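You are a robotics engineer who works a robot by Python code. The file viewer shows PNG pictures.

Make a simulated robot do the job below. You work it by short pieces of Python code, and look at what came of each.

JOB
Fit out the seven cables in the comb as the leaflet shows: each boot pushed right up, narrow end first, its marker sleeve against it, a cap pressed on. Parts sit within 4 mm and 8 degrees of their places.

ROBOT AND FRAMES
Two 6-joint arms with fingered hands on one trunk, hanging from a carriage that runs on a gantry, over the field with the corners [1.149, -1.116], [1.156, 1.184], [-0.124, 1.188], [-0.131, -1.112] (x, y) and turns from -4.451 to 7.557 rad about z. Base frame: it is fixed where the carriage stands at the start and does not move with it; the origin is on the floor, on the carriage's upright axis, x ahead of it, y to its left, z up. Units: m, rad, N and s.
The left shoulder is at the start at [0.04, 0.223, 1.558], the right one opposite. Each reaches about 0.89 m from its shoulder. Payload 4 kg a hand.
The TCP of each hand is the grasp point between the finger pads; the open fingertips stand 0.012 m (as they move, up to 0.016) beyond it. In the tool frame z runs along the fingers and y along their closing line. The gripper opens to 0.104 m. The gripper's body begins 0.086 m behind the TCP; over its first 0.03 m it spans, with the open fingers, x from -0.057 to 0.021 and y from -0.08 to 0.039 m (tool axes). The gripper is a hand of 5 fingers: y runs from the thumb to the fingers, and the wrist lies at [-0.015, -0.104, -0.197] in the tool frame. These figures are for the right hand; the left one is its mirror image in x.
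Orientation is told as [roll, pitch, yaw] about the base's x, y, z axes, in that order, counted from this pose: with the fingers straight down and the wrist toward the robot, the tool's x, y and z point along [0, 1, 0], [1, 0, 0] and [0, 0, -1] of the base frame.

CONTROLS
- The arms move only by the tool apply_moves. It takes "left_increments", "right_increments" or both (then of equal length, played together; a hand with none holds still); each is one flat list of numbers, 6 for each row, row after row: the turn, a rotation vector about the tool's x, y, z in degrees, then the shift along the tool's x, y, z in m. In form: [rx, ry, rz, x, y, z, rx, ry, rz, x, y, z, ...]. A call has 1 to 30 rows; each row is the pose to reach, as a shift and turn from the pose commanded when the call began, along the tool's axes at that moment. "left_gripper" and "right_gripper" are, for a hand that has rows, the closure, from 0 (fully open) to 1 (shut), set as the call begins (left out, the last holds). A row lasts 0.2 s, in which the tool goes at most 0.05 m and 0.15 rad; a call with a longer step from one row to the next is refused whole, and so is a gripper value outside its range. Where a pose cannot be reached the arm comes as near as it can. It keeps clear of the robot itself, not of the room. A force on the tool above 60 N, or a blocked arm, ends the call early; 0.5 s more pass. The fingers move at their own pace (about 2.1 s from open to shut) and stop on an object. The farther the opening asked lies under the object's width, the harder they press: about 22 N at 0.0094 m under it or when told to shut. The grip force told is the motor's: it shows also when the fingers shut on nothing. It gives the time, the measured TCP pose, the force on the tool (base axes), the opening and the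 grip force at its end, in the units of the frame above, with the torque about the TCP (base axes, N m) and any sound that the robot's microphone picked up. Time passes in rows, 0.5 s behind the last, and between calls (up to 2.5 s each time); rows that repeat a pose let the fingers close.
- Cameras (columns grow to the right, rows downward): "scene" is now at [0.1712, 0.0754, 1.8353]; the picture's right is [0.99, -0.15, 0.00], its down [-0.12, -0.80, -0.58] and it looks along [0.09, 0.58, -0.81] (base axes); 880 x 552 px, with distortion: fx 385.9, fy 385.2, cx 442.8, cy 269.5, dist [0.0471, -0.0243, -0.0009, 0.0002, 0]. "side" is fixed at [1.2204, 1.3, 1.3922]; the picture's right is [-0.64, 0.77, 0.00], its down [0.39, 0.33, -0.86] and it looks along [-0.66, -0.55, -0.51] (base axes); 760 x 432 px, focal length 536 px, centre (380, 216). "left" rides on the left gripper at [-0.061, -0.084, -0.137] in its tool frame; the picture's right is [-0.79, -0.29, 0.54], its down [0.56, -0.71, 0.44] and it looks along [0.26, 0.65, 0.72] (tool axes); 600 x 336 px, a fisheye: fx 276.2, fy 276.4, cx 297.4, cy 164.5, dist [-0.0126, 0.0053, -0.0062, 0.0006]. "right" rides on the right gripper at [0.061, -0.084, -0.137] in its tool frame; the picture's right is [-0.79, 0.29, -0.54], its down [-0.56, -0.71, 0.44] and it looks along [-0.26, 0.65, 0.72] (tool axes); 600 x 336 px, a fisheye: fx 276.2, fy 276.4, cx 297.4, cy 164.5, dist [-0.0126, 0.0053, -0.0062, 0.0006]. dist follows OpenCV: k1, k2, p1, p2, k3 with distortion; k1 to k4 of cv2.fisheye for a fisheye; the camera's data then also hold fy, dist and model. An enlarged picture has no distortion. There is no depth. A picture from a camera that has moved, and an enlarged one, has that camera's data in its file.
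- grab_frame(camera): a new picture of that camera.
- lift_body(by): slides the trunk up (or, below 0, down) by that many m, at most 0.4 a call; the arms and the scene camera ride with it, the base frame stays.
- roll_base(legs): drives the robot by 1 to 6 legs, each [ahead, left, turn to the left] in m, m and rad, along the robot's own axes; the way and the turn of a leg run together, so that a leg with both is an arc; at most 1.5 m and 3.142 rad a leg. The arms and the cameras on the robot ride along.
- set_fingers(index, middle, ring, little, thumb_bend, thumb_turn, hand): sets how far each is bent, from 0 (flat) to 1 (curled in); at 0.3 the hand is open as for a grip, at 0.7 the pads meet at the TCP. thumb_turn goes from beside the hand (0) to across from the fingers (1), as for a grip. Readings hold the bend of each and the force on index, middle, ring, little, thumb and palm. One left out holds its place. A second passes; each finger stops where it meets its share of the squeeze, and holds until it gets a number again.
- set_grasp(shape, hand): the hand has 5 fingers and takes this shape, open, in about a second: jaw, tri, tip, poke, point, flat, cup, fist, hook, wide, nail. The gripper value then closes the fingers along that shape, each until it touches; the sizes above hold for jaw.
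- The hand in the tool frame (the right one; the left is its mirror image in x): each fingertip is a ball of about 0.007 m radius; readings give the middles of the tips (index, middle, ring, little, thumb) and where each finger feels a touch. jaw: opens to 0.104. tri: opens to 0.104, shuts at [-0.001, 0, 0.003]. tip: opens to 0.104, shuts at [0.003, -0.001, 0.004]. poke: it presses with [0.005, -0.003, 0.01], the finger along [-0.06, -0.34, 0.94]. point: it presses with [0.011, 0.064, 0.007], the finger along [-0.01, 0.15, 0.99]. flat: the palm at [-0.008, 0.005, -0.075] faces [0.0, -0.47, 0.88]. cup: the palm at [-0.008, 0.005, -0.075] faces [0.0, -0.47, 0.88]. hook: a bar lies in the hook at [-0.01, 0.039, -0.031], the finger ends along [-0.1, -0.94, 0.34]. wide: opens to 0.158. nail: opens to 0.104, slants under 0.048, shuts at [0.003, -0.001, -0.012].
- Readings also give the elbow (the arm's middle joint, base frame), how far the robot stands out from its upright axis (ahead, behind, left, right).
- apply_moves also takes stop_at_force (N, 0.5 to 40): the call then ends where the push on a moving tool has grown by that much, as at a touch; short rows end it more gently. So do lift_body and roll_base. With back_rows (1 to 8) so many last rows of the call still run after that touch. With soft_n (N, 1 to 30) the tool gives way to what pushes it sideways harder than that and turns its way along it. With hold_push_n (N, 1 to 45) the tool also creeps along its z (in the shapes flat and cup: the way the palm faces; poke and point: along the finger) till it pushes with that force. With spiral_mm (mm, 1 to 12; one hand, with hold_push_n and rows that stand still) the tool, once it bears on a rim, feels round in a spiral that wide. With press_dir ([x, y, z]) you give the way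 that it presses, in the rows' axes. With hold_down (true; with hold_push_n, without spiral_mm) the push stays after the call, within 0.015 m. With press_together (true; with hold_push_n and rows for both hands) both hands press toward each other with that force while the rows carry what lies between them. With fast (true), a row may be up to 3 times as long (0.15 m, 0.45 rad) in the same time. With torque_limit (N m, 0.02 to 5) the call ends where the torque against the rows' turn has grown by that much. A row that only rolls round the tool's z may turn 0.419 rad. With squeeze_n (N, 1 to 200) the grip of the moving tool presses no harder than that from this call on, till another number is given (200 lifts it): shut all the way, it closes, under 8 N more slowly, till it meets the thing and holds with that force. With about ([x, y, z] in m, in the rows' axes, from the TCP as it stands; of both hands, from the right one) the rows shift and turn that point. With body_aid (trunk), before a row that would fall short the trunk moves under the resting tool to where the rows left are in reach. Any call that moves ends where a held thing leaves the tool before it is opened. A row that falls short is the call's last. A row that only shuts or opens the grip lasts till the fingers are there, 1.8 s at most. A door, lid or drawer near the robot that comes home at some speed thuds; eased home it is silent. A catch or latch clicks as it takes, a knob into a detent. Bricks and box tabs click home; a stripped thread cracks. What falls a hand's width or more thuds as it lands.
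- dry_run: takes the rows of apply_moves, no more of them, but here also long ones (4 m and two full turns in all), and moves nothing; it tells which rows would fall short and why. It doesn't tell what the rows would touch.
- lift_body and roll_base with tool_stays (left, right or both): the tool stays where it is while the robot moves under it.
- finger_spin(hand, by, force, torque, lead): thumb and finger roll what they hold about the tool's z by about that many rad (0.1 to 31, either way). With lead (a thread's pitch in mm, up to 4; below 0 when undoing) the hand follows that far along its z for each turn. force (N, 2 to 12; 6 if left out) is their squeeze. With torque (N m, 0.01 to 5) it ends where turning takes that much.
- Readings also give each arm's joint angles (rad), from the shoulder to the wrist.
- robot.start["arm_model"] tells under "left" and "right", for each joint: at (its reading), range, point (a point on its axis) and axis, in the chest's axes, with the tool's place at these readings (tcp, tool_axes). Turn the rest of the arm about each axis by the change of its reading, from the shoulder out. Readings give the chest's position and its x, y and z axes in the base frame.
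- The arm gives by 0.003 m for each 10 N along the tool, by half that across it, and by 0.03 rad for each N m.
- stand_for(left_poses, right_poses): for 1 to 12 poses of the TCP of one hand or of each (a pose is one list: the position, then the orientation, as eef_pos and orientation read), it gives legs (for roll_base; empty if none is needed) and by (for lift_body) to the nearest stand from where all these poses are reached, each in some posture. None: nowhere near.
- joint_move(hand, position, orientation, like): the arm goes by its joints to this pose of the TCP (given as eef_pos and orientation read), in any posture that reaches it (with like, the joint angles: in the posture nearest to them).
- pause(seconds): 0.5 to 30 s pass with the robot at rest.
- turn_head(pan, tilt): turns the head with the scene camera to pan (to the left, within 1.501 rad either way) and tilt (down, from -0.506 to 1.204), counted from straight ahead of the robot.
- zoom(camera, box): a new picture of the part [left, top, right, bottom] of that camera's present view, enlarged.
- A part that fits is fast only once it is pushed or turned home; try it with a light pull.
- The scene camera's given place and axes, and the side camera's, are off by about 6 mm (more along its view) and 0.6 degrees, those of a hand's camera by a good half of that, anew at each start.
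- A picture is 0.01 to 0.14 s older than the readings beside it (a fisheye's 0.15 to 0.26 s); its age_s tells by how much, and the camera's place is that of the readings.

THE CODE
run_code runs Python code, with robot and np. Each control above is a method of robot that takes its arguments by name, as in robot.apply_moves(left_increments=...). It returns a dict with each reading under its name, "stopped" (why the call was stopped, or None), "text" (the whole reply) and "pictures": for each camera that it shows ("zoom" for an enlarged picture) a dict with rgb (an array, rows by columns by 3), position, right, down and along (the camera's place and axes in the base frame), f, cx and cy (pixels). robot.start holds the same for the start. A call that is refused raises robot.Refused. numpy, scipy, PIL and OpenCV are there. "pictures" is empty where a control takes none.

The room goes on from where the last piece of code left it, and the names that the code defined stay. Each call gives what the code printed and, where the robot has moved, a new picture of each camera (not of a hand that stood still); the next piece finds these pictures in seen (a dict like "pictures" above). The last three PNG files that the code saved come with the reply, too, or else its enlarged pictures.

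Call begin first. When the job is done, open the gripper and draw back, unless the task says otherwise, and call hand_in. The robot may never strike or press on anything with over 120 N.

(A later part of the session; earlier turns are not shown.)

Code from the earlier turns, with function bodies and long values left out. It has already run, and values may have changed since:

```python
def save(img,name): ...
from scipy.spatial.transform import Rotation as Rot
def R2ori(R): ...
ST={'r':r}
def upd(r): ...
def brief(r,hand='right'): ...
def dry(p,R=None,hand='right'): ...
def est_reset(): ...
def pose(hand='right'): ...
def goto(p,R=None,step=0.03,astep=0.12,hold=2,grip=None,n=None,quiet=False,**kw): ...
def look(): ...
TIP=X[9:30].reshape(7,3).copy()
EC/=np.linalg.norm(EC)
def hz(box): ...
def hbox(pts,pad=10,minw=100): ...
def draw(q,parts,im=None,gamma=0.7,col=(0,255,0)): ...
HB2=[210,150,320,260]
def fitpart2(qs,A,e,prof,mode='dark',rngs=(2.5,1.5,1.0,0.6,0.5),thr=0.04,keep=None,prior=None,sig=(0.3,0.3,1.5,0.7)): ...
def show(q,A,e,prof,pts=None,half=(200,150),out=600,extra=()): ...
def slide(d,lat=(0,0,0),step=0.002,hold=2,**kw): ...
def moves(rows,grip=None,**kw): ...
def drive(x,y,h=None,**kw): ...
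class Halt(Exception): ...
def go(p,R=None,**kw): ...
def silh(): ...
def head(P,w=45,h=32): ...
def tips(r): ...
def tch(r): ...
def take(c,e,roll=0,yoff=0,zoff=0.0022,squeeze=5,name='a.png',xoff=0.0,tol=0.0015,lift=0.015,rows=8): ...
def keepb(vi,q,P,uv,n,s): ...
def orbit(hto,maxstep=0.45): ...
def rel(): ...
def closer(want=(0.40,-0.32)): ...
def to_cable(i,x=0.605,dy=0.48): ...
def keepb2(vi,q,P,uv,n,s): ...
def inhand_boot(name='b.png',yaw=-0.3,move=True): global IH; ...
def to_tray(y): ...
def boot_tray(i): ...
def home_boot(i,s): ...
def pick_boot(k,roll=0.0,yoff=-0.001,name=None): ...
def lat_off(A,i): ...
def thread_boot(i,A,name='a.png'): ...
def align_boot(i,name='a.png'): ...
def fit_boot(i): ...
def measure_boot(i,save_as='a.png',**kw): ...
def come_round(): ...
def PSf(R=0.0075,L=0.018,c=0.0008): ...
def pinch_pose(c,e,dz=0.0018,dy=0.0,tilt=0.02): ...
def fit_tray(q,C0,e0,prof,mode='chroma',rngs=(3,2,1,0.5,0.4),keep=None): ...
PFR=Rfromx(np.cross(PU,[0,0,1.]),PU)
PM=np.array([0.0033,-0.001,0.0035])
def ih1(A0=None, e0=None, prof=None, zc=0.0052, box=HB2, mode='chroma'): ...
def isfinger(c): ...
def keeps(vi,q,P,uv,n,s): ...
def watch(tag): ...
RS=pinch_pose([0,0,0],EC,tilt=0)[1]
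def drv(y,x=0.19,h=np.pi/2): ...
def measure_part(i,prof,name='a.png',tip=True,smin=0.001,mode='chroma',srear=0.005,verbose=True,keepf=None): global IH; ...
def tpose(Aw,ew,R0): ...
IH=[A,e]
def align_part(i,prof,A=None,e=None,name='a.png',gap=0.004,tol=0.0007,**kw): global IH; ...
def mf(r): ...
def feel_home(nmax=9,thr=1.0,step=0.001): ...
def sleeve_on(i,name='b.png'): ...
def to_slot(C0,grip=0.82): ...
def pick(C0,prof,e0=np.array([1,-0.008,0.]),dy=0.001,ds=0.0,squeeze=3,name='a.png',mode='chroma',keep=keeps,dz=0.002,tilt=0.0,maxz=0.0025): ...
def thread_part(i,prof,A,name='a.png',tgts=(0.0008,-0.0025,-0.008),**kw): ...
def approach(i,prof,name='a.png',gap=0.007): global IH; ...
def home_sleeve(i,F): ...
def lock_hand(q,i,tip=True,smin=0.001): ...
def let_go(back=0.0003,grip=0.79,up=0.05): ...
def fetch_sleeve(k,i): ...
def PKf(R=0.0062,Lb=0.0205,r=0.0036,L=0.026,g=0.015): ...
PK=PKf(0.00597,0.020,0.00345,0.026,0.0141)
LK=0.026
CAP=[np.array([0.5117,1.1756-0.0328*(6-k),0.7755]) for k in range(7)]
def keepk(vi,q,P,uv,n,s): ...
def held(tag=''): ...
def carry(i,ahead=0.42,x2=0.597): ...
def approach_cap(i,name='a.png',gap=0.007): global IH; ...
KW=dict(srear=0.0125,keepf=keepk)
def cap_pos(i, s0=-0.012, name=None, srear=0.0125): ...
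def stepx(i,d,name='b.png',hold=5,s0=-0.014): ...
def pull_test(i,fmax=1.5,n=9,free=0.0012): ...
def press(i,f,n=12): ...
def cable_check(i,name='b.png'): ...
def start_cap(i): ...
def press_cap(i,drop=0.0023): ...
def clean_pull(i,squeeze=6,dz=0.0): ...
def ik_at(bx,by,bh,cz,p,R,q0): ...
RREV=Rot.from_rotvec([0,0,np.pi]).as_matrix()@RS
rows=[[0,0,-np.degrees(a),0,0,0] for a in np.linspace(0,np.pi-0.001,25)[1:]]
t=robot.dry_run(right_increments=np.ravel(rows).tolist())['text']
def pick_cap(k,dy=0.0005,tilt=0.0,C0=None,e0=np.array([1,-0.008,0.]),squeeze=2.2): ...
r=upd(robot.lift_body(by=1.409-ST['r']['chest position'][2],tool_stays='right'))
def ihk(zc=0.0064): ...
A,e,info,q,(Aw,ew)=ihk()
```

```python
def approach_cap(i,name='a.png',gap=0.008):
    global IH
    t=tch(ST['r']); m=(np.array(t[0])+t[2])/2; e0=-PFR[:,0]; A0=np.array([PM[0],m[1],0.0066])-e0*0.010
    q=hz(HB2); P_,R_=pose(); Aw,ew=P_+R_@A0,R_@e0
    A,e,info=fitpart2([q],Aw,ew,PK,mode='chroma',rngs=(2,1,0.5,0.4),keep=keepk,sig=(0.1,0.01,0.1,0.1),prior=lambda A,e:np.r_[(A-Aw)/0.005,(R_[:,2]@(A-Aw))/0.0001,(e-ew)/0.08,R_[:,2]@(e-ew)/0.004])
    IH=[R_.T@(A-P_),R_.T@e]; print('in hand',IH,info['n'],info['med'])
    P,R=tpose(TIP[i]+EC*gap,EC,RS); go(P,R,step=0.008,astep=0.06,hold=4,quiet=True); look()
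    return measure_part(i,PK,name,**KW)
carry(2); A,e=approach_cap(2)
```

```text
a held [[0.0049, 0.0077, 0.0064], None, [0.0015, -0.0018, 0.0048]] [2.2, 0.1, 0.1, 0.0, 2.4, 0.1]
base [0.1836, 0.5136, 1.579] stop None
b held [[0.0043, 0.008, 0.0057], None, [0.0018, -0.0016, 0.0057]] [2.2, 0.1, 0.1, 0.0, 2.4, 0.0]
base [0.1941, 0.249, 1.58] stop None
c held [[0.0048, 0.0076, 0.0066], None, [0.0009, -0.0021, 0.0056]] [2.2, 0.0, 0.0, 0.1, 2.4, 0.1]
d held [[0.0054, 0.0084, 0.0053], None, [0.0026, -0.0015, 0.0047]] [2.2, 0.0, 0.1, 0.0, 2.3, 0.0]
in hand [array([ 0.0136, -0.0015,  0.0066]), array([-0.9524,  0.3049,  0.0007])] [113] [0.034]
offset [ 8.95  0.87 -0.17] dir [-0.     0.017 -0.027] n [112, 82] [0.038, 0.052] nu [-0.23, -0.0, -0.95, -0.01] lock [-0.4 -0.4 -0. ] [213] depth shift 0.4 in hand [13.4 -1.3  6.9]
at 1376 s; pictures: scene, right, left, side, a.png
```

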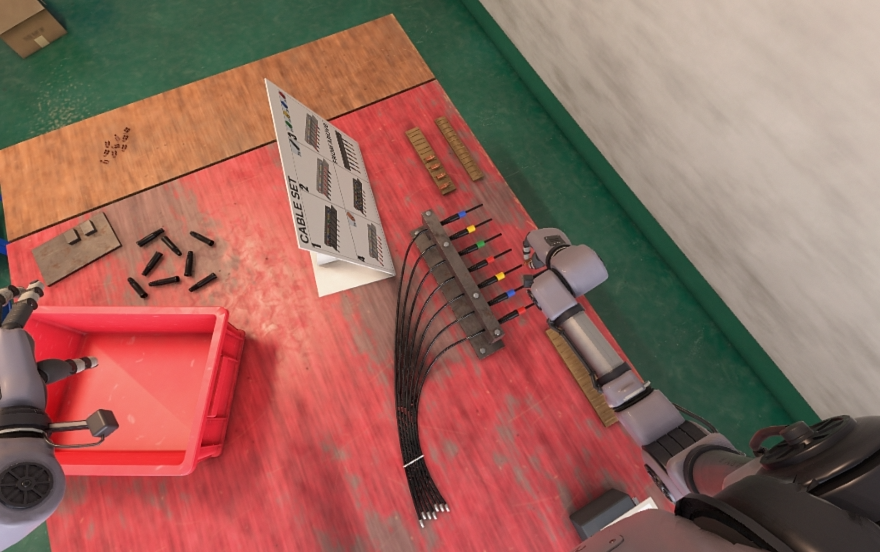

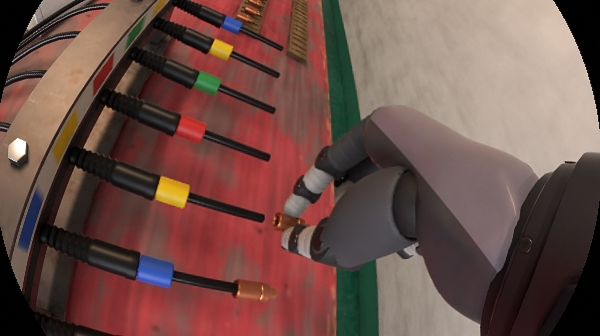

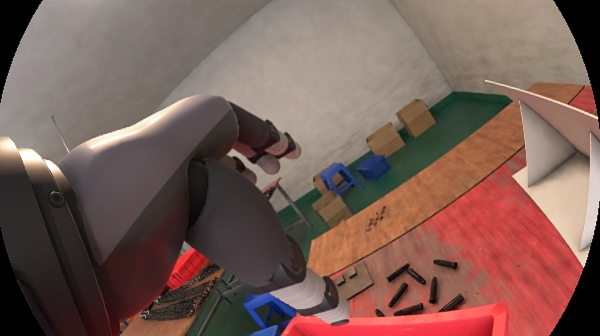

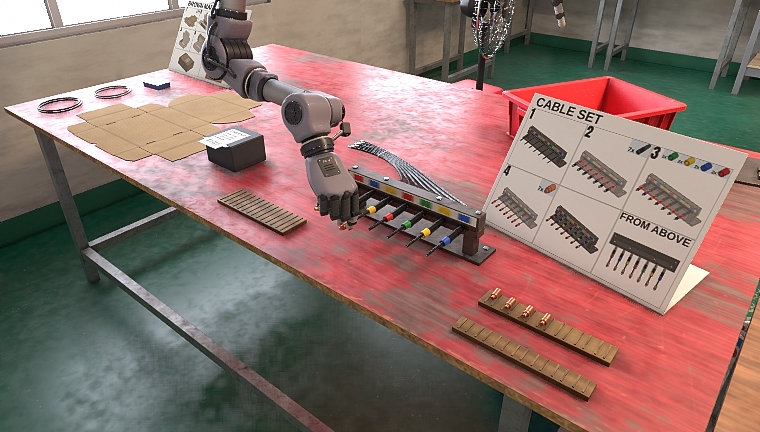

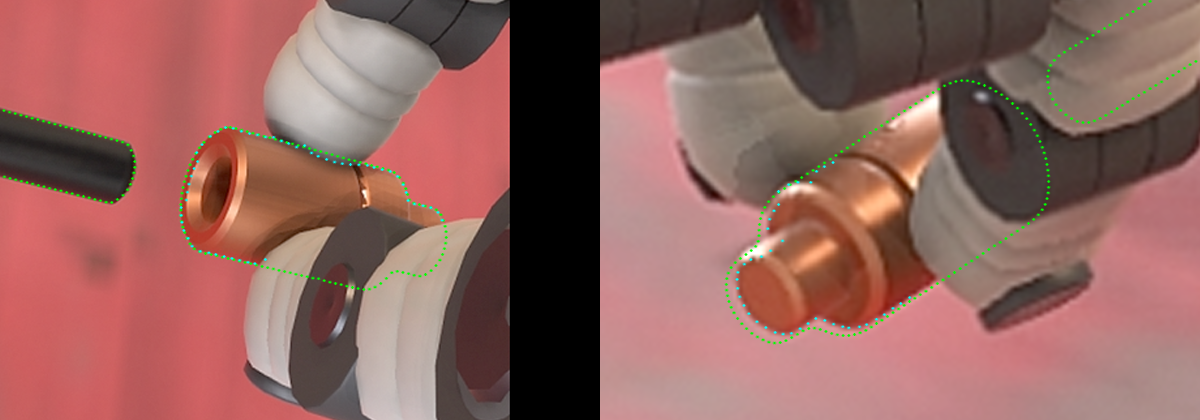

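```python
def seat_cap(i,A,e):
    A,e=align_part(i,PK,A,e,tol=0.0006,**KW)
    A,e,F=thread_part(i,PK,A,'a.png',tgts=(0.0008,-0.002,-0.005),**KW)
    s=cap_pos(i,-0.005)
    r=slide(s+0.0122,step=0.0012,hold=4,stop_at_force=4.5,quiet=True); s=cap_pos(i,-0.012); print('   s %.1f'%(s*1e3),mf(r))
    if r['stopped'] or s>-0.010: raise Halt('cap stuck')
    for k in range(5):
        F,s=stepx(i,0.0008,s0=-0.0135)
        if F[0]>0.6: break
    if s>-0.013: raise Halt('cap not down')
def press_cap(i,squeeze=20):
    t=tch(ST['r']); m=(np.array(t[0])+t[2])/2; drop=float(np.clip(measure_part.inhand[2]-0.0033,0.002,0.004)); side=float(np.clip(m[1]+0.0012,-0.003,0.004))
    r=moves([[0]*6]*5,grip=0.80); s=cap_pos(i,-0.014)
    if s>-0.0125: raise Halt('cap moved')
    goto(pose()[0]+[0.001,side,-drop],step=0.001,hold=3,quiet=True)
    r=moves([[0]*6]*10,grip=1.0,squeeze_n=squeeze); brief(r); print('   ',tch(r))
    if r['stopped']: raise Halt('regrip')
    n=0; snap='snap' in r['text']; Fm=0
    for k in range(9):
        d=0.003 if k==0 else 0.001
        r=slide(d,step=0.001,hold=3,quiet=True); F=mf(r); n+=d; snap|='snap' in r['text']; print('   ',np.round(F,1),end='')
        if r['stopped']: brief(r); raise Halt('press stopped')
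        if snap or F[0]>12 or F[0]<Fm-1.2: break
        Fm=max(Fm,F[0])
    print()
    if not snap: raise Halt('no snap')
    r=slide(-min(n-0.001,F[0]*0.0007),step=0.001,hold=4,quiet=True); print('   back',mf(r))
    if not clean_pull(i): raise Halt('pull test')
    slide(0.0014,step=0.001,hold=3,quiet=True); let_go(back=0); cable_check(i)
seat_cap(2,A,e); press_cap(2)
```

```text
offset [4.17 0.21 0.27] dir [0. 0. 0.] n [114, 82] [0.025, 0.049] nu [-0.17, -0.0, -0.78, -0.01] lock [-0.9 -0.3 -0.3] [236] depth shift 0.6 in hand [13.3 -1.3  7.1]
offset [ 0.6  -0.61 -0.37] dir [-0.     0.    -0.001] n [98, 82] [0.028, 0.047] nu [-0.21, -0.0, -0.63, -0.01] lock [-0.6  0.4  0.2] [238] depth shift 0.6 in hand [13.4 -1.3  7.1]
offset [-2.11  0.43 -0.43] dir [-0.    -0.001  0.   ] n [98, 83] [0.033, 0.04] nu [-0.2, -0.0, 0.14, -0.0] lock [-0.4 -0.2  0.1] [185] depth shift 0.9 in hand [13.3 -1.1  7.3]
offset [-5.4   0.34 -0.07] dir [-0. -0.  0.] n [100, 86] [0.036, 0.043] nu [-0.21, -0.0, 0.84, 0.0] lock [-0.2 -0.2  0.2] [169] depth shift 0.2 in hand [13.5 -1.5  6.8]
   s -12.5 [ 0.01 -0.06 -0.49]
   x 0.5442 s -13.4 [ 0.25  0.22 -0.19] 2.2 2.4 None
   x 0.5434 s -13.4 [ 0.13 -0.09 -0.36] 2.2 2.3 None
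   x 0.5426 s -14.3 [ 0.17 -0.1  -0.04] 2.0 2.4 None
   x 0.5420 s -14.2 [1.54 0.44 0.06] 2.4 2.1 None
t 1395.2 p [0.5437, 0.6712, 0.8331] o [-0.024, -0.008, 1.241] F [-0.23, -0.01, 0.21] w 0.0045 g 14.2 ff [13.4, 0.0, 0.0, 0.0, 13.8, 0.0] stop None
    [[0.0048, 0.0042, 0.0035], None, [0.0011, -0.0074, 0.0033]]
    [ 3.7 -0.1  0.5]    [4.5 0.2 0.5]    [ 6.4  0.2 -0.2]    [ 6.9  0.2 -0.2]!!SOUND heard: snap
    [ 8.5  0.5 -0. ]
   back [ 2.58 -0.36  0.07]
   regrip [-0.15  0.19  0.1 ] [[0.0049, 0.0047, 0.0038], None, [0.0007, -0.0072, 0.0032]]
   x 0.5427 s -13.8 [-1.33  0.95 -0.15] 4.6 3.5 None
   x 0.5434 s -13.9 [-2.37  0.18  0.08] 4.6 4.4 None
holds True side load 0.2
   open [0.0, 0.0, 0.0, 0.0, 0.0, 0.0]
sleeve on 2 [-66.2   0.3  -0.8] [153] [0.068]
cap 2 [-13.2   0.1  -0.3] [-0.     0.024  0.015] [174] [0.033]
at 1417 s; pictures: scene, right, side, a.png, b.png
```

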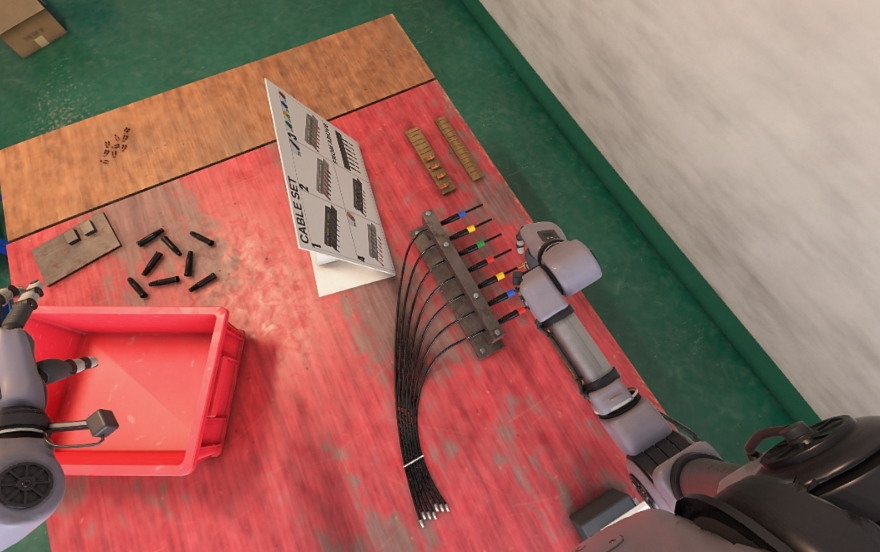

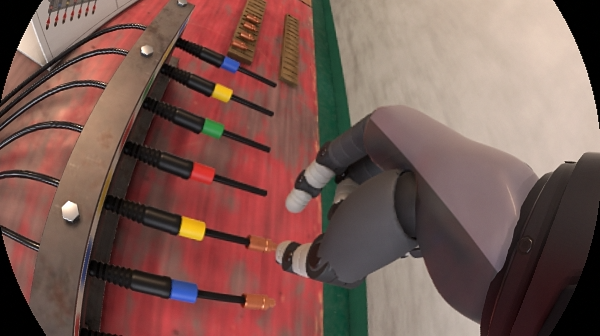

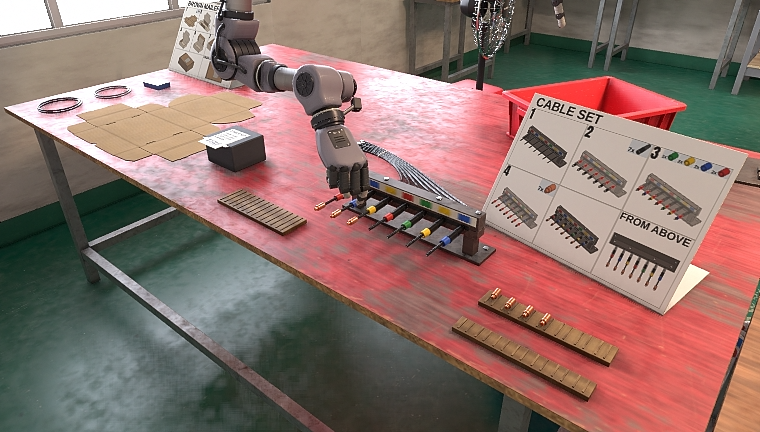

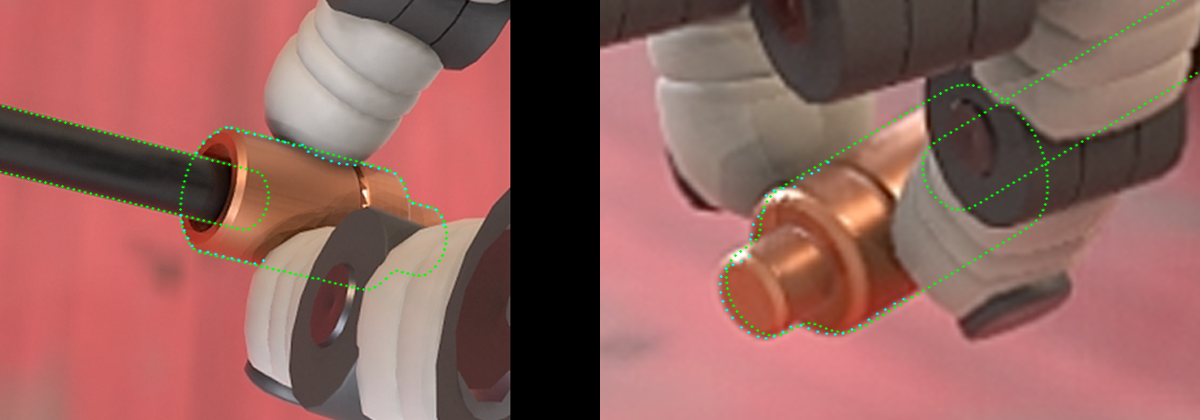

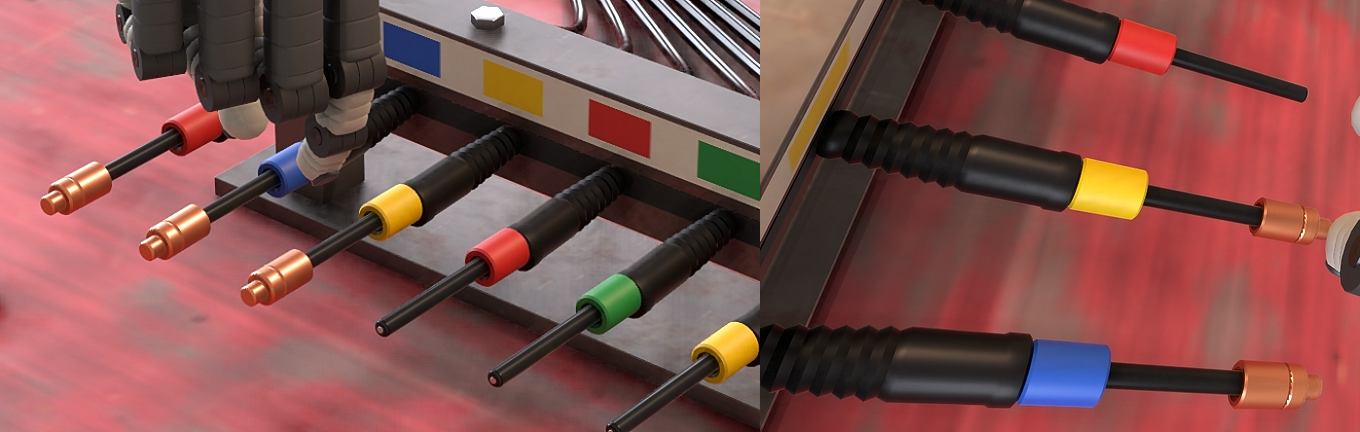

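```python
def do_cap(k,i,**kw):
    to_slot(CAP[k],grip=0.83); pick_cap(k,**kw)
    go(pose()[0]+[0,0,0.010],step=0.005,hold=0,quiet=True)
    carry(i); A,e=approach_cap(i); seat_cap(i,A,e); press_cap(i)
for k in range(4): CAP[k]=CAP[k]+[0,-0.001,0]
do_cap(3,3)
```

```text
base [0.1941, 0.658, 1.583] stop None
found [-0.4 -0.5 -0. ] [ 1.     -0.0034  0.    ] [120] [0.036]
t 1426.7 p [0.5113, 1.0775, 0.7826] o [-0.005, 0.003, 1.31] F [-0.33, 0.08, 1.64] w 0.0184 g 0.0 ff [1.6, 0.0, 0.0, 0.1, 0.0, 0.1] stop None
    [[0.0116, 0.0157, 0.012], None, None] above plan -0.7
t 1429.3 p [0.5113, 1.0778, 0.7826] o [-0.005, 0.003, 1.31] F [-0.12, 0.3, 2.01] w 0.0064 g 2.4 ff [3.5, 0.1, 0.0, 0.1, 3.0, 0.0] stop None
    [[0.0064, 0.0047, 0.0081], None, [0.0011, -0.0092, 0.0043]]
t 1431.0 p [0.5111, 1.0776, 0.7869] o [-0.005, 0.005, 1.31] F [0.28, -0.27, -0.26] w 0.0064 g 2.0 ff [2.2, 0.0, 0.1, 0.0, 2.2, 0.1] stop None
lifted held [[0.0049, 0.004, 0.0053], None, [0.0028, -0.0069, 0.005]] [2.2, 0.0, 0.1, 0.0, 2.2, 0.1]
2s held [[0.0045, 0.004, 0.0054], None, [0.0006, -0.0071, 0.0053]] [2.1, 0.1, 0.0, 0.0, 2.1, 0.1]
    [[0.0062, 0.0094, 0.0036], [-0.01, -0.0036, -0.0506], [0.0003, -0.0134, 0.0031]]
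a held [[0.0052, 0.0038, 0.0064], None, [0.0009, -0.008, 0.0052]] [2.1, 0.0, 0.1, 0.0, 2.1, 0.2]
base [0.187, 0.5125, 1.57] stop None
b held [[0.0046, 0.0039, 0.0061], None, [0.0012, -0.007, 0.0048]] [2.2, 0.0, 0.0, 0.0, 2.1, 0.0]
base [0.1867, 0.296, 1.563] stop None
c held [[0.0049, 0.0037, 0.0055], None, [0.001, -0.007, 0.0049]] [2.1, 0.0, 0.1, 0.0, 2.1, 0.0]
d held [[0.0044, 0.0037, 0.006], None, [0.0026, -0.0075, 0.0048]] [2.3, 0.0, 0.0, 0.0, 2.2, 0.0]
in hand [array([ 0.0134, -0.0047,  0.0066]), array([-0.9716,  0.2366,  0.0011])] [117] [0.052]
offset [ 9.57 -0.09  0.47] dir [-0.003  0.066 -0.038] n [120, 81] [0.034, 0.04] nu [-0.22, -0.0, -0.73, -0.01] lock [-0.9 -0.3 -0.4] [205] depth shift -0.0 in hand [12.7 -5.1  6.5]
offset [ 3.92 -0.26  0.26] dir [ 0.     0.004 -0.001] n [120, 83] [0.032, 0.051] nu [-0.22, -0.0, -1.3, -0.01] lock [-1.2  0.1 -0.4] [234] depth shift -0.1 in hand [12.8 -5.2  6.5]
offset [ 1.43 -0.15 -0.93] dir [0.    0.004 0.001] n [104, 82] [0.037, 0.058] nu [-0.25, -0.0, -1.03, -0.01] lock [-1.2  0.5 -0.2] [243] depth shift 0.7 in hand [12.5 -4.8  7.2]
offset [-2.29  0.29 -0.14] dir [0.    0.004 0.002] n [103, 82] [0.034, 0.058] nu [-0.24, -0.0, -0.5, -0.01] lock [-1.   0.4 -0.1] [187] depth shift 0.3 in hand [12.6 -5.   6.9]
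offset [-5.14  0.35 -0.3 ] dir [-0.     0.023  0.015] n [104, 80] [0.04, 0.06] nu [-0.18, -0.0, -1.17, -0.01] lock [-0.9  0.1 -0.2] [168] depth shift 0.3 in hand [12.5 -5.3  6.9]
   s -11.0 [-0.22  0.36 -0.19]
   x 0.5464 s -12.2 [-0.03 -0.09 -0.27] 2.1 2.1 None
   x 0.5456 s -12.2 [ 0.28 -0.02 -0.16] 2.0 2.0 None
   x 0.5447 s -13.5 [ 0.2   0.12 -0.17] 2.3 1.8 None
   x 0.5439 s -14.2 [ 0.53 -0.07 -0.47] 1.9 2.0 None
   x 0.5432 s -14.3 [ 1.64 -0.47  0.01] 1.7 2.0 None
t 1465.8 p [0.5445, 0.7166, 0.8345] o [-0.035, -0.015, 1.262] F [-0.67, 0.16, -0.03] w 0.0053 g 20.2 ff [19.0, 0.1, 0.0, 0.0, 18.8, 0.0] stop None
    [[0.0053, 0.0042, 0.0035], None, [-0.0002, -0.0058, 0.003]]
    [ 4.4 -0.  -0.2]    [ 4.8 -0.  -0.1]    [7.4 0.9 0.1]!!SOUND heard: snap
    [9.  0.5 0.2]
   back [2.8  0.36 0.22]
   regrip [-0.21  0.31  0.32] [[0.0041, 0.0035, 0.0034], None, [0.0018, -0.0077, 0.0027]]
   x 0.5446 s -13.9 [-1.12  0.51  0.05] 6.2 5.5 None
   x 0.5451 s -13.9 [-1.96  1.17 -0.22] 6.3 5.6 None
holds True side load 1.2
   open [0.0, 0.0, 0.0, 0.0, 0.0, 0.0]
sleeve on 3 [-66.5   0.3  -1.1] [153] [0.053]
cap 3 [-13.4   0.1  -0.6] [-0.     0.023  0.012] [177] [0.028]
at 1486 s; pictures: scene, right, left, side, c.png, a.png, b.png
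```

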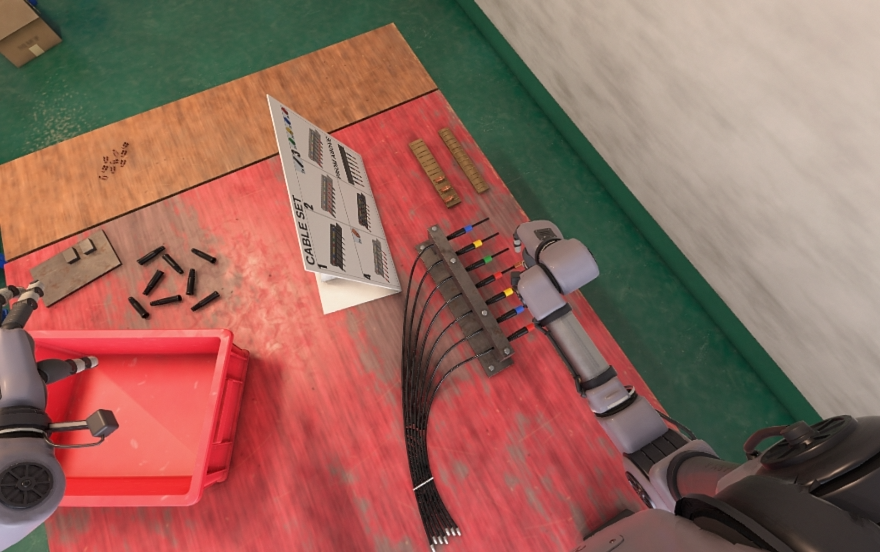

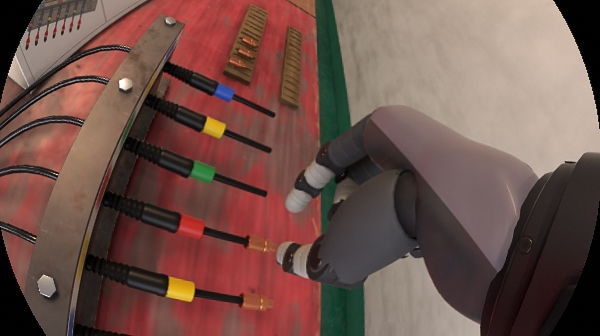

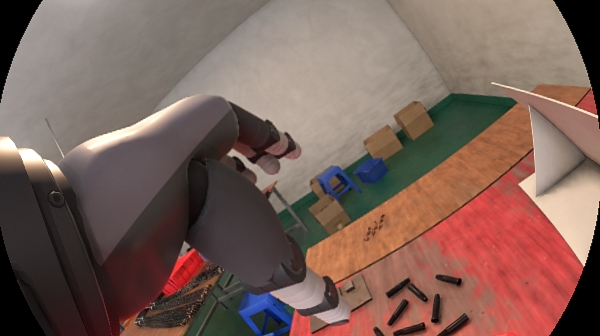

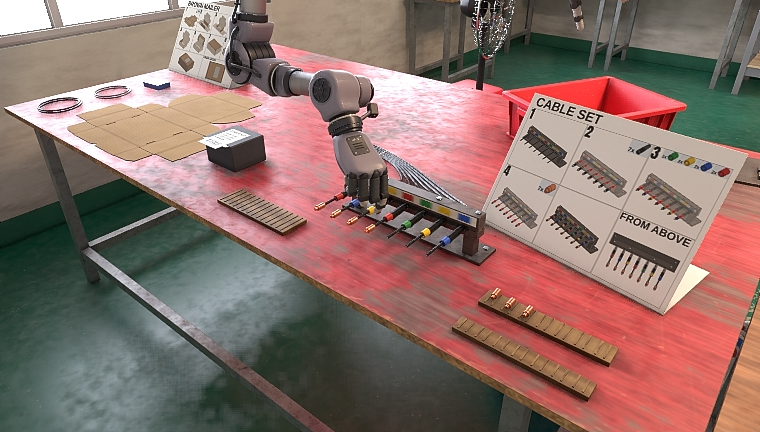

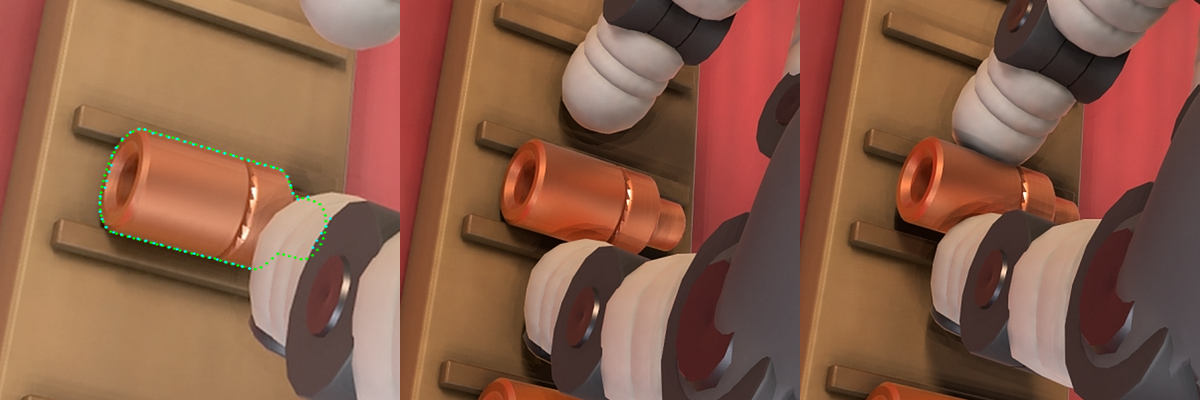

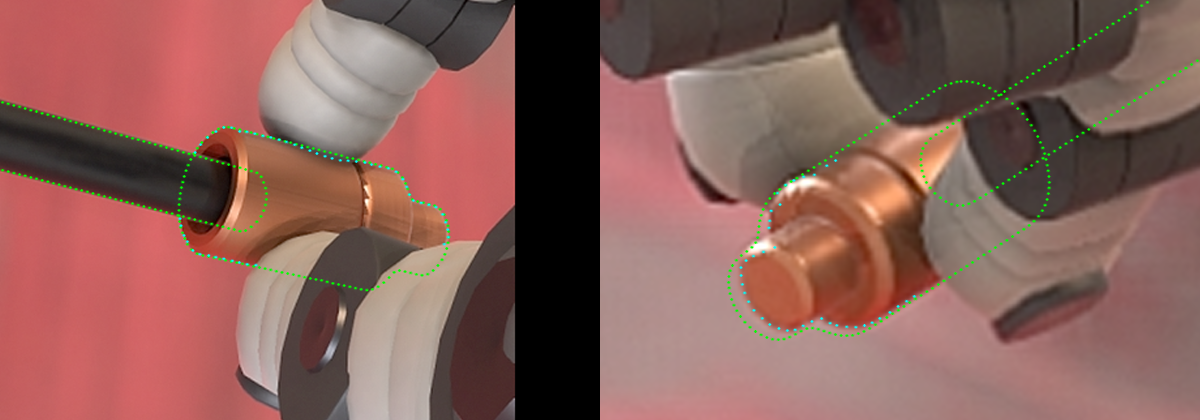

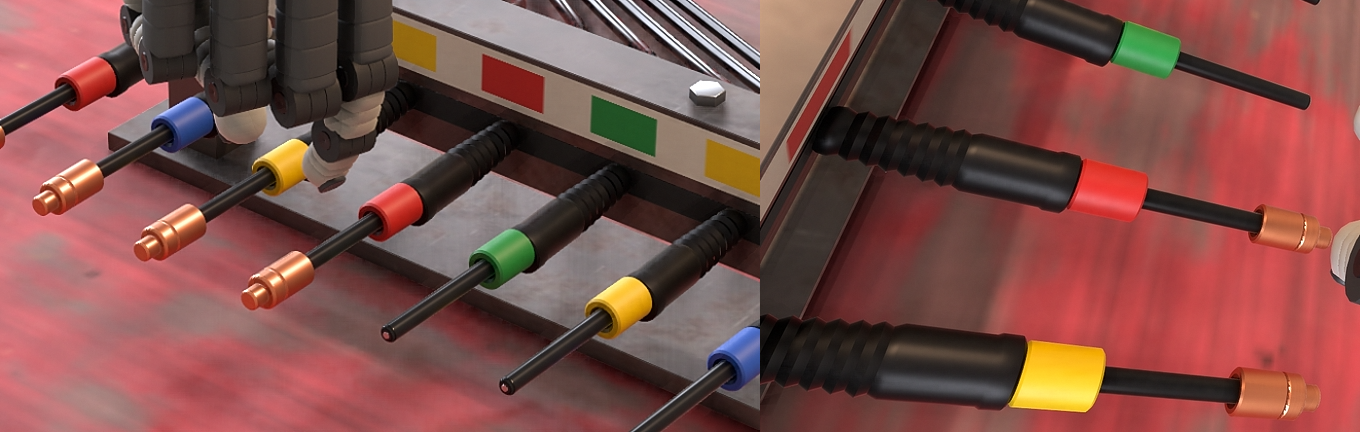

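```python
do_cap(2,4)
```

```text
base [0.1872, 0.6284, 1.566] stop None
found [-0.1  0.4 -0. ] [1.     0.0009 0.    ] [116] [0.027]
t 1496.3 p [0.5107, 1.0431, 0.7818] o [0.006, -0.003, 1.318] F [-0.31, -0.65, 2.53] w 0.0178 g 0.1 ff [0.0, 0.1, 0.0, 0.0, 2.5, 0.1] stop None
    [None, None, [0.0026, -0.0202, 0.0116]] above plan -0.9
t 1499.1 p [0.5115, 1.0432, 0.783] o [0.006, -0.003, 1.318] F [-0.41, -0.5, 1.88] w 0.0017 g 1.9 ff [3.1, 0.0, 0.1, 0.0, 3.5, 0.0] stop None
    [[0.0054, 0.0049, 0.0059], None, [0.0013, -0.0062, 0.0057]]
t 1500.8 p [0.5116, 1.0429, 0.7882] o [0.007, -0.001, 1.317] F [-0.14, 0.17, -0.27] w 0.0019 g 2.5 ff [2.9, 0.1, 0.0, 0.1, 2.6, 0.1] stop None
lifted held [[0.0053, 0.0035, 0.0054], None, [0.0, -0.0056, 0.0055]] [2.9, 0.1, 0.0, 0.1, 2.6, 0.1]
2s held [[0.0054, 0.0036, 0.0066], None, [0.0008, -0.0061, 0.0058]] [2.9, 0.1, 0.0, 0.1, 2.7, 0.0]
    [[0.006, 0.0094, 0.0049], [-0.0101, -0.0038, -0.0521], [-0.0002, -0.0121, 0.0041]]
Traceback (most recent call last):
  File "code144", line 1, in <module>
    do_cap(2,4)
    ~~~~~~^^^^^
  File "code143", line 2, in do_cap
    to_slot(CAP[k],grip=0.83); pick_cap(k,**kw)
                               ~~~~~~~~^^^^^^^^
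  File "code139", line 5, in pick_cap
    if (t[0][2]+t[2][2])/2>0.0060 or max(r['right_finger forces'])>3.8: raise Halt('grip doubtful')
                                                                        ^^^^^^^^^^^^^^^^^^^^^^^^^^^
Halt: grip doubtful
at 1503 s; pictures: scene, right, left, side, c.png
```

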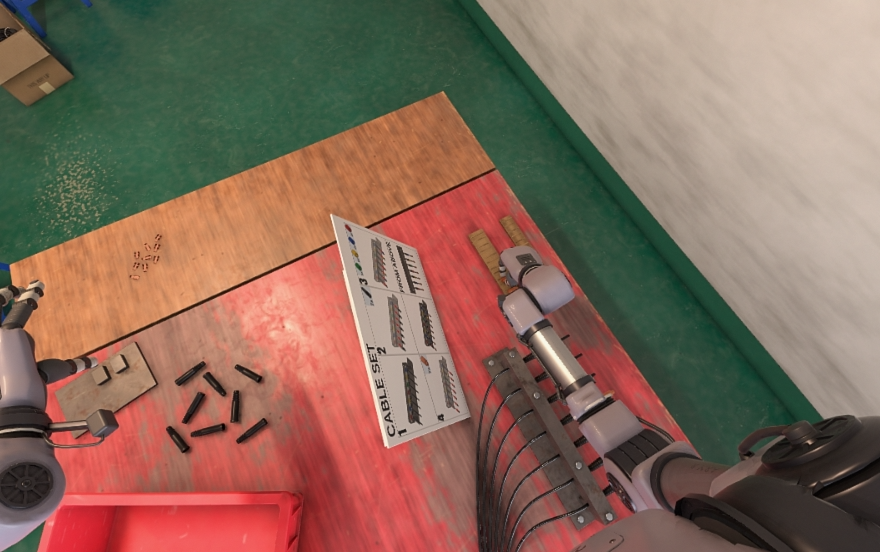

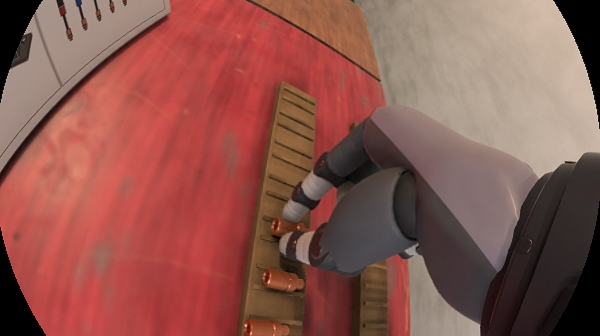

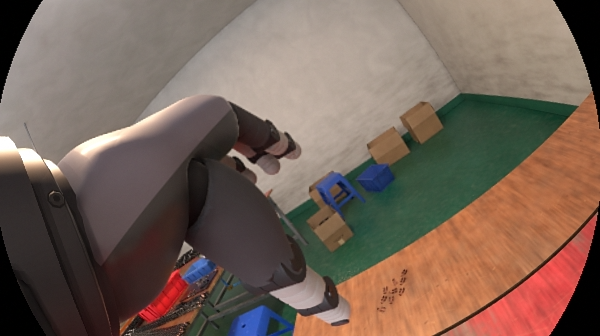

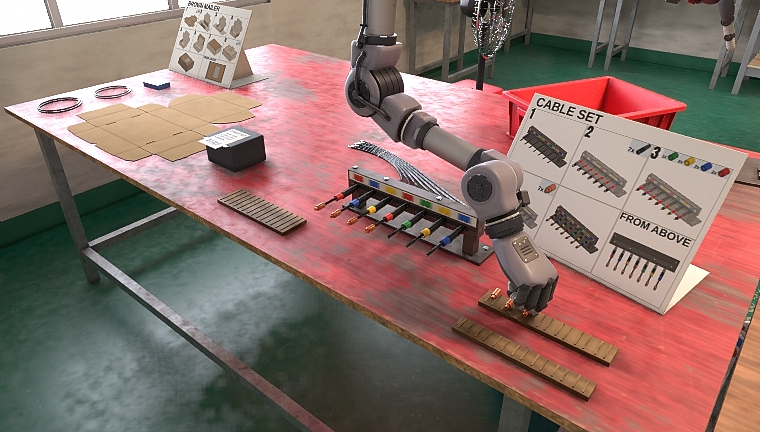

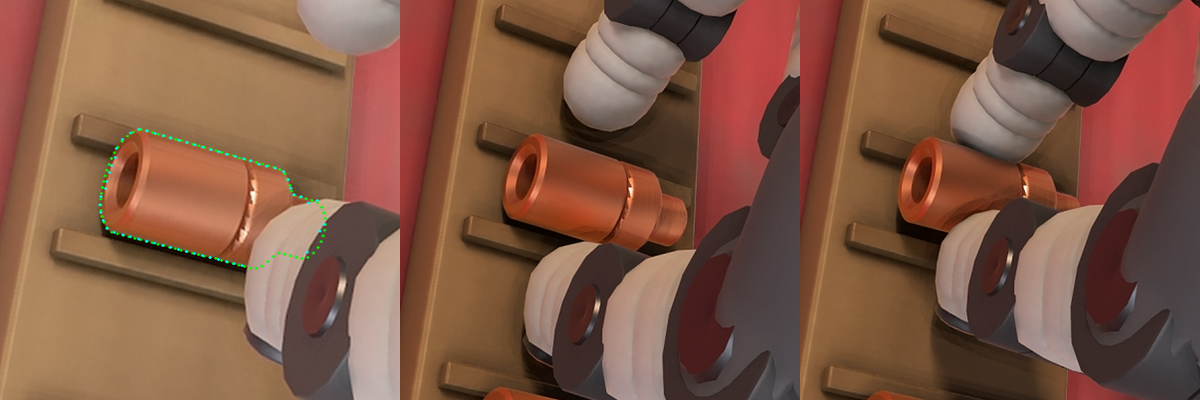

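```python
zs=[]
for k in range(4):
    r=upd(robot.pause(seconds=1.5)); held('w'); t=tch(r); zs.append((t[0][2]+t[2][2])/2)
print(np.round(zs,4))
if np.mean(zs)<0.0064:
    go(pose()[0]+[0,0,0.010],step=0.005,hold=0,quiet=True)
    carry(4); A,e=approach_cap(4); seat_cap(4,A,e); press_cap(4)
```

```text
w held [[0.005, 0.0041, 0.006], None, [0.0014, -0.0058, 0.0062]] [3.0, 0.1, 0.0, 0.1, 2.7, 0.0]
w held [[0.005, 0.0036, 0.0061], None, [0.0018, -0.0063, 0.0063]] [2.9, 0.0, 0.1, 0.0, 2.6, 0.0]
w held [[0.0048, 0.004, 0.0061], None, [0.0011, -0.0055, 0.0058]] [2.9, 0.1, 0.0, 0.1, 2.7, 0.0]
w held [[0.0049, 0.0046, 0.0058], None, [0.001, -0.0063, 0.0058]] [2.9, 0.0, 0.1, 0.0, 2.7, 0.0]
[0.0061 0.0062 0.006  0.0058]
a held [[0.0048, 0.0035, 0.0063], None, [0.0013, -0.0064, 0.0059]] [2.9, 0.0, 0.1, 0.0, 2.7, 0.0]
base [0.192, 0.5123, 1.563] stop None
b held [[0.0057, 0.004, 0.0063], None, [0.0009, -0.0057, 0.0064]] [2.9, 0.0, 0.0, 0.0, 2.8, 0.1]
base [0.1912, 0.3425, 1.566] stop None
c held [[0.0049, 0.0036, 0.0052], None, [0.001, -0.0056, 0.006]] [2.8, 0.0, 0.0, 0.0, 2.7, 0.0]
d held [[0.0046, 0.0042, 0.006], None, [0.001, -0.0066, 0.0058]] [2.9, 0.1, 0.0, 0.0, 2.6, 0.0]
in hand [array([ 0.0131, -0.0048,  0.0066]), array([-0.9622,  0.2723,  0.0005])] [111] [0.039]
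offset [ 9.29  0.38 -0.52] dir [-0.     0.004 -0.009] n [114, 85] [0.038, 0.053] nu [-0.13, -0.0, -1.04, -0.01] lock [-0.9  0.4 -0.2] [208] depth shift 0.9 in hand [12.8 -4.4  7.4]
offset [ 4.42  0.32 -0.33] dir [-0.     0.007 -0.01 ] n [112, 85] [0.037, 0.042] nu [-0.21, -0.0, -1.17, -0.01] lock [-1.   0.4 -0.3] [231] depth shift 1.4 in hand [12.7 -4.2  7.8]
offset [0.79 0.12 0.07] dir [-0.     0.008 -0.014] n [99, 84] [0.035, 0.046] nu [-0.21, -0.0, -0.94, -0.01] lock [-1.2  0.8 -0.3] [241] depth shift 1.3 in hand [12.7 -4.2  7.7]
offset [-2.23 -0.18 -0.04] dir [-0.    -0.014  0.002] n [98, 84] [0.038, 0.062] nu [-0.15, -0.0, -0.78, -0.01] lock [-1.   1.2  0. ] [187] depth shift 1.2 in hand [12.9 -4.   7.6]
offset [-5.32  0.16 -0.18] dir [-0.     0.003 -0.01 ] n [98, 85] [0.042, 0.05] nu [-0.22, -0.0, -0.75, -0.01] lock [-0.7  0.8  0.1] [168] depth shift 1.5 in hand [12.8 -4.1  7.9]
   s -11.0 [ 0.09  0.49 -0.31]
   x 0.5460 s -12.5 [ 0.04  0.28 -0.16] 2.9 2.4 None
   x 0.5452 s -13.3 [ 0.24  0.72 -0.23] 3.1 2.3 None
   x 0.5444 s -13.3 [ 0.09  0.39 -0.19] 3.1 2.2 None
   x 0.5436 s -13.9 [ 0.77  0.65 -0.78] 2.6 1.9 None
t 1539.6 p [0.5434, 0.7622, 0.8351] o [-0.003, 0.0, 1.286] F [-0.71, -0.75, 0.39] w 0.0076 g 20.4 ff [17.5, 0.0, 0.1, 0.1, 19.3, 0.0] stop None
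    [[0.0045, 0.005, 0.0034], None, [-0.0004, -0.0045, 0.0034]]
    [ 2.3 -2.   2.9]    [ 3.4 -1.4  2.7]    [ 5.6 -2.1  2.3]    [ 7.2 -2.2  0.4]!!SOUND heard: snap
    [ 8.5 -1.   0.8]
   back [ 2.09 -2.48  2.89]
   regrip [-0.12 -0.49  0.55] [[0.0051, 0.0049, 0.0033], None, [0.0023, -0.0075, 0.0033]]
   x 0.5442 s -13.9 [-0.89  0.01  0.22] 2.5 2.5 None
   x 0.5450 s -13.9 [-2.15 -0.74  0.65] 4.8 5.5 None
holds True side load 1.0
   open [0.1, 0.1, 0.1, 0.0, 0.1, 0.0]
sleeve on 4 [-66.1   0.3  -0.9] [155] [0.057]
cap 4 [-13.4   0.1  -0.4] [-0.     0.023  0.011] [179] [0.037]
at 1562 s; pictures: scene, right, left, side, a.png, b.png
```

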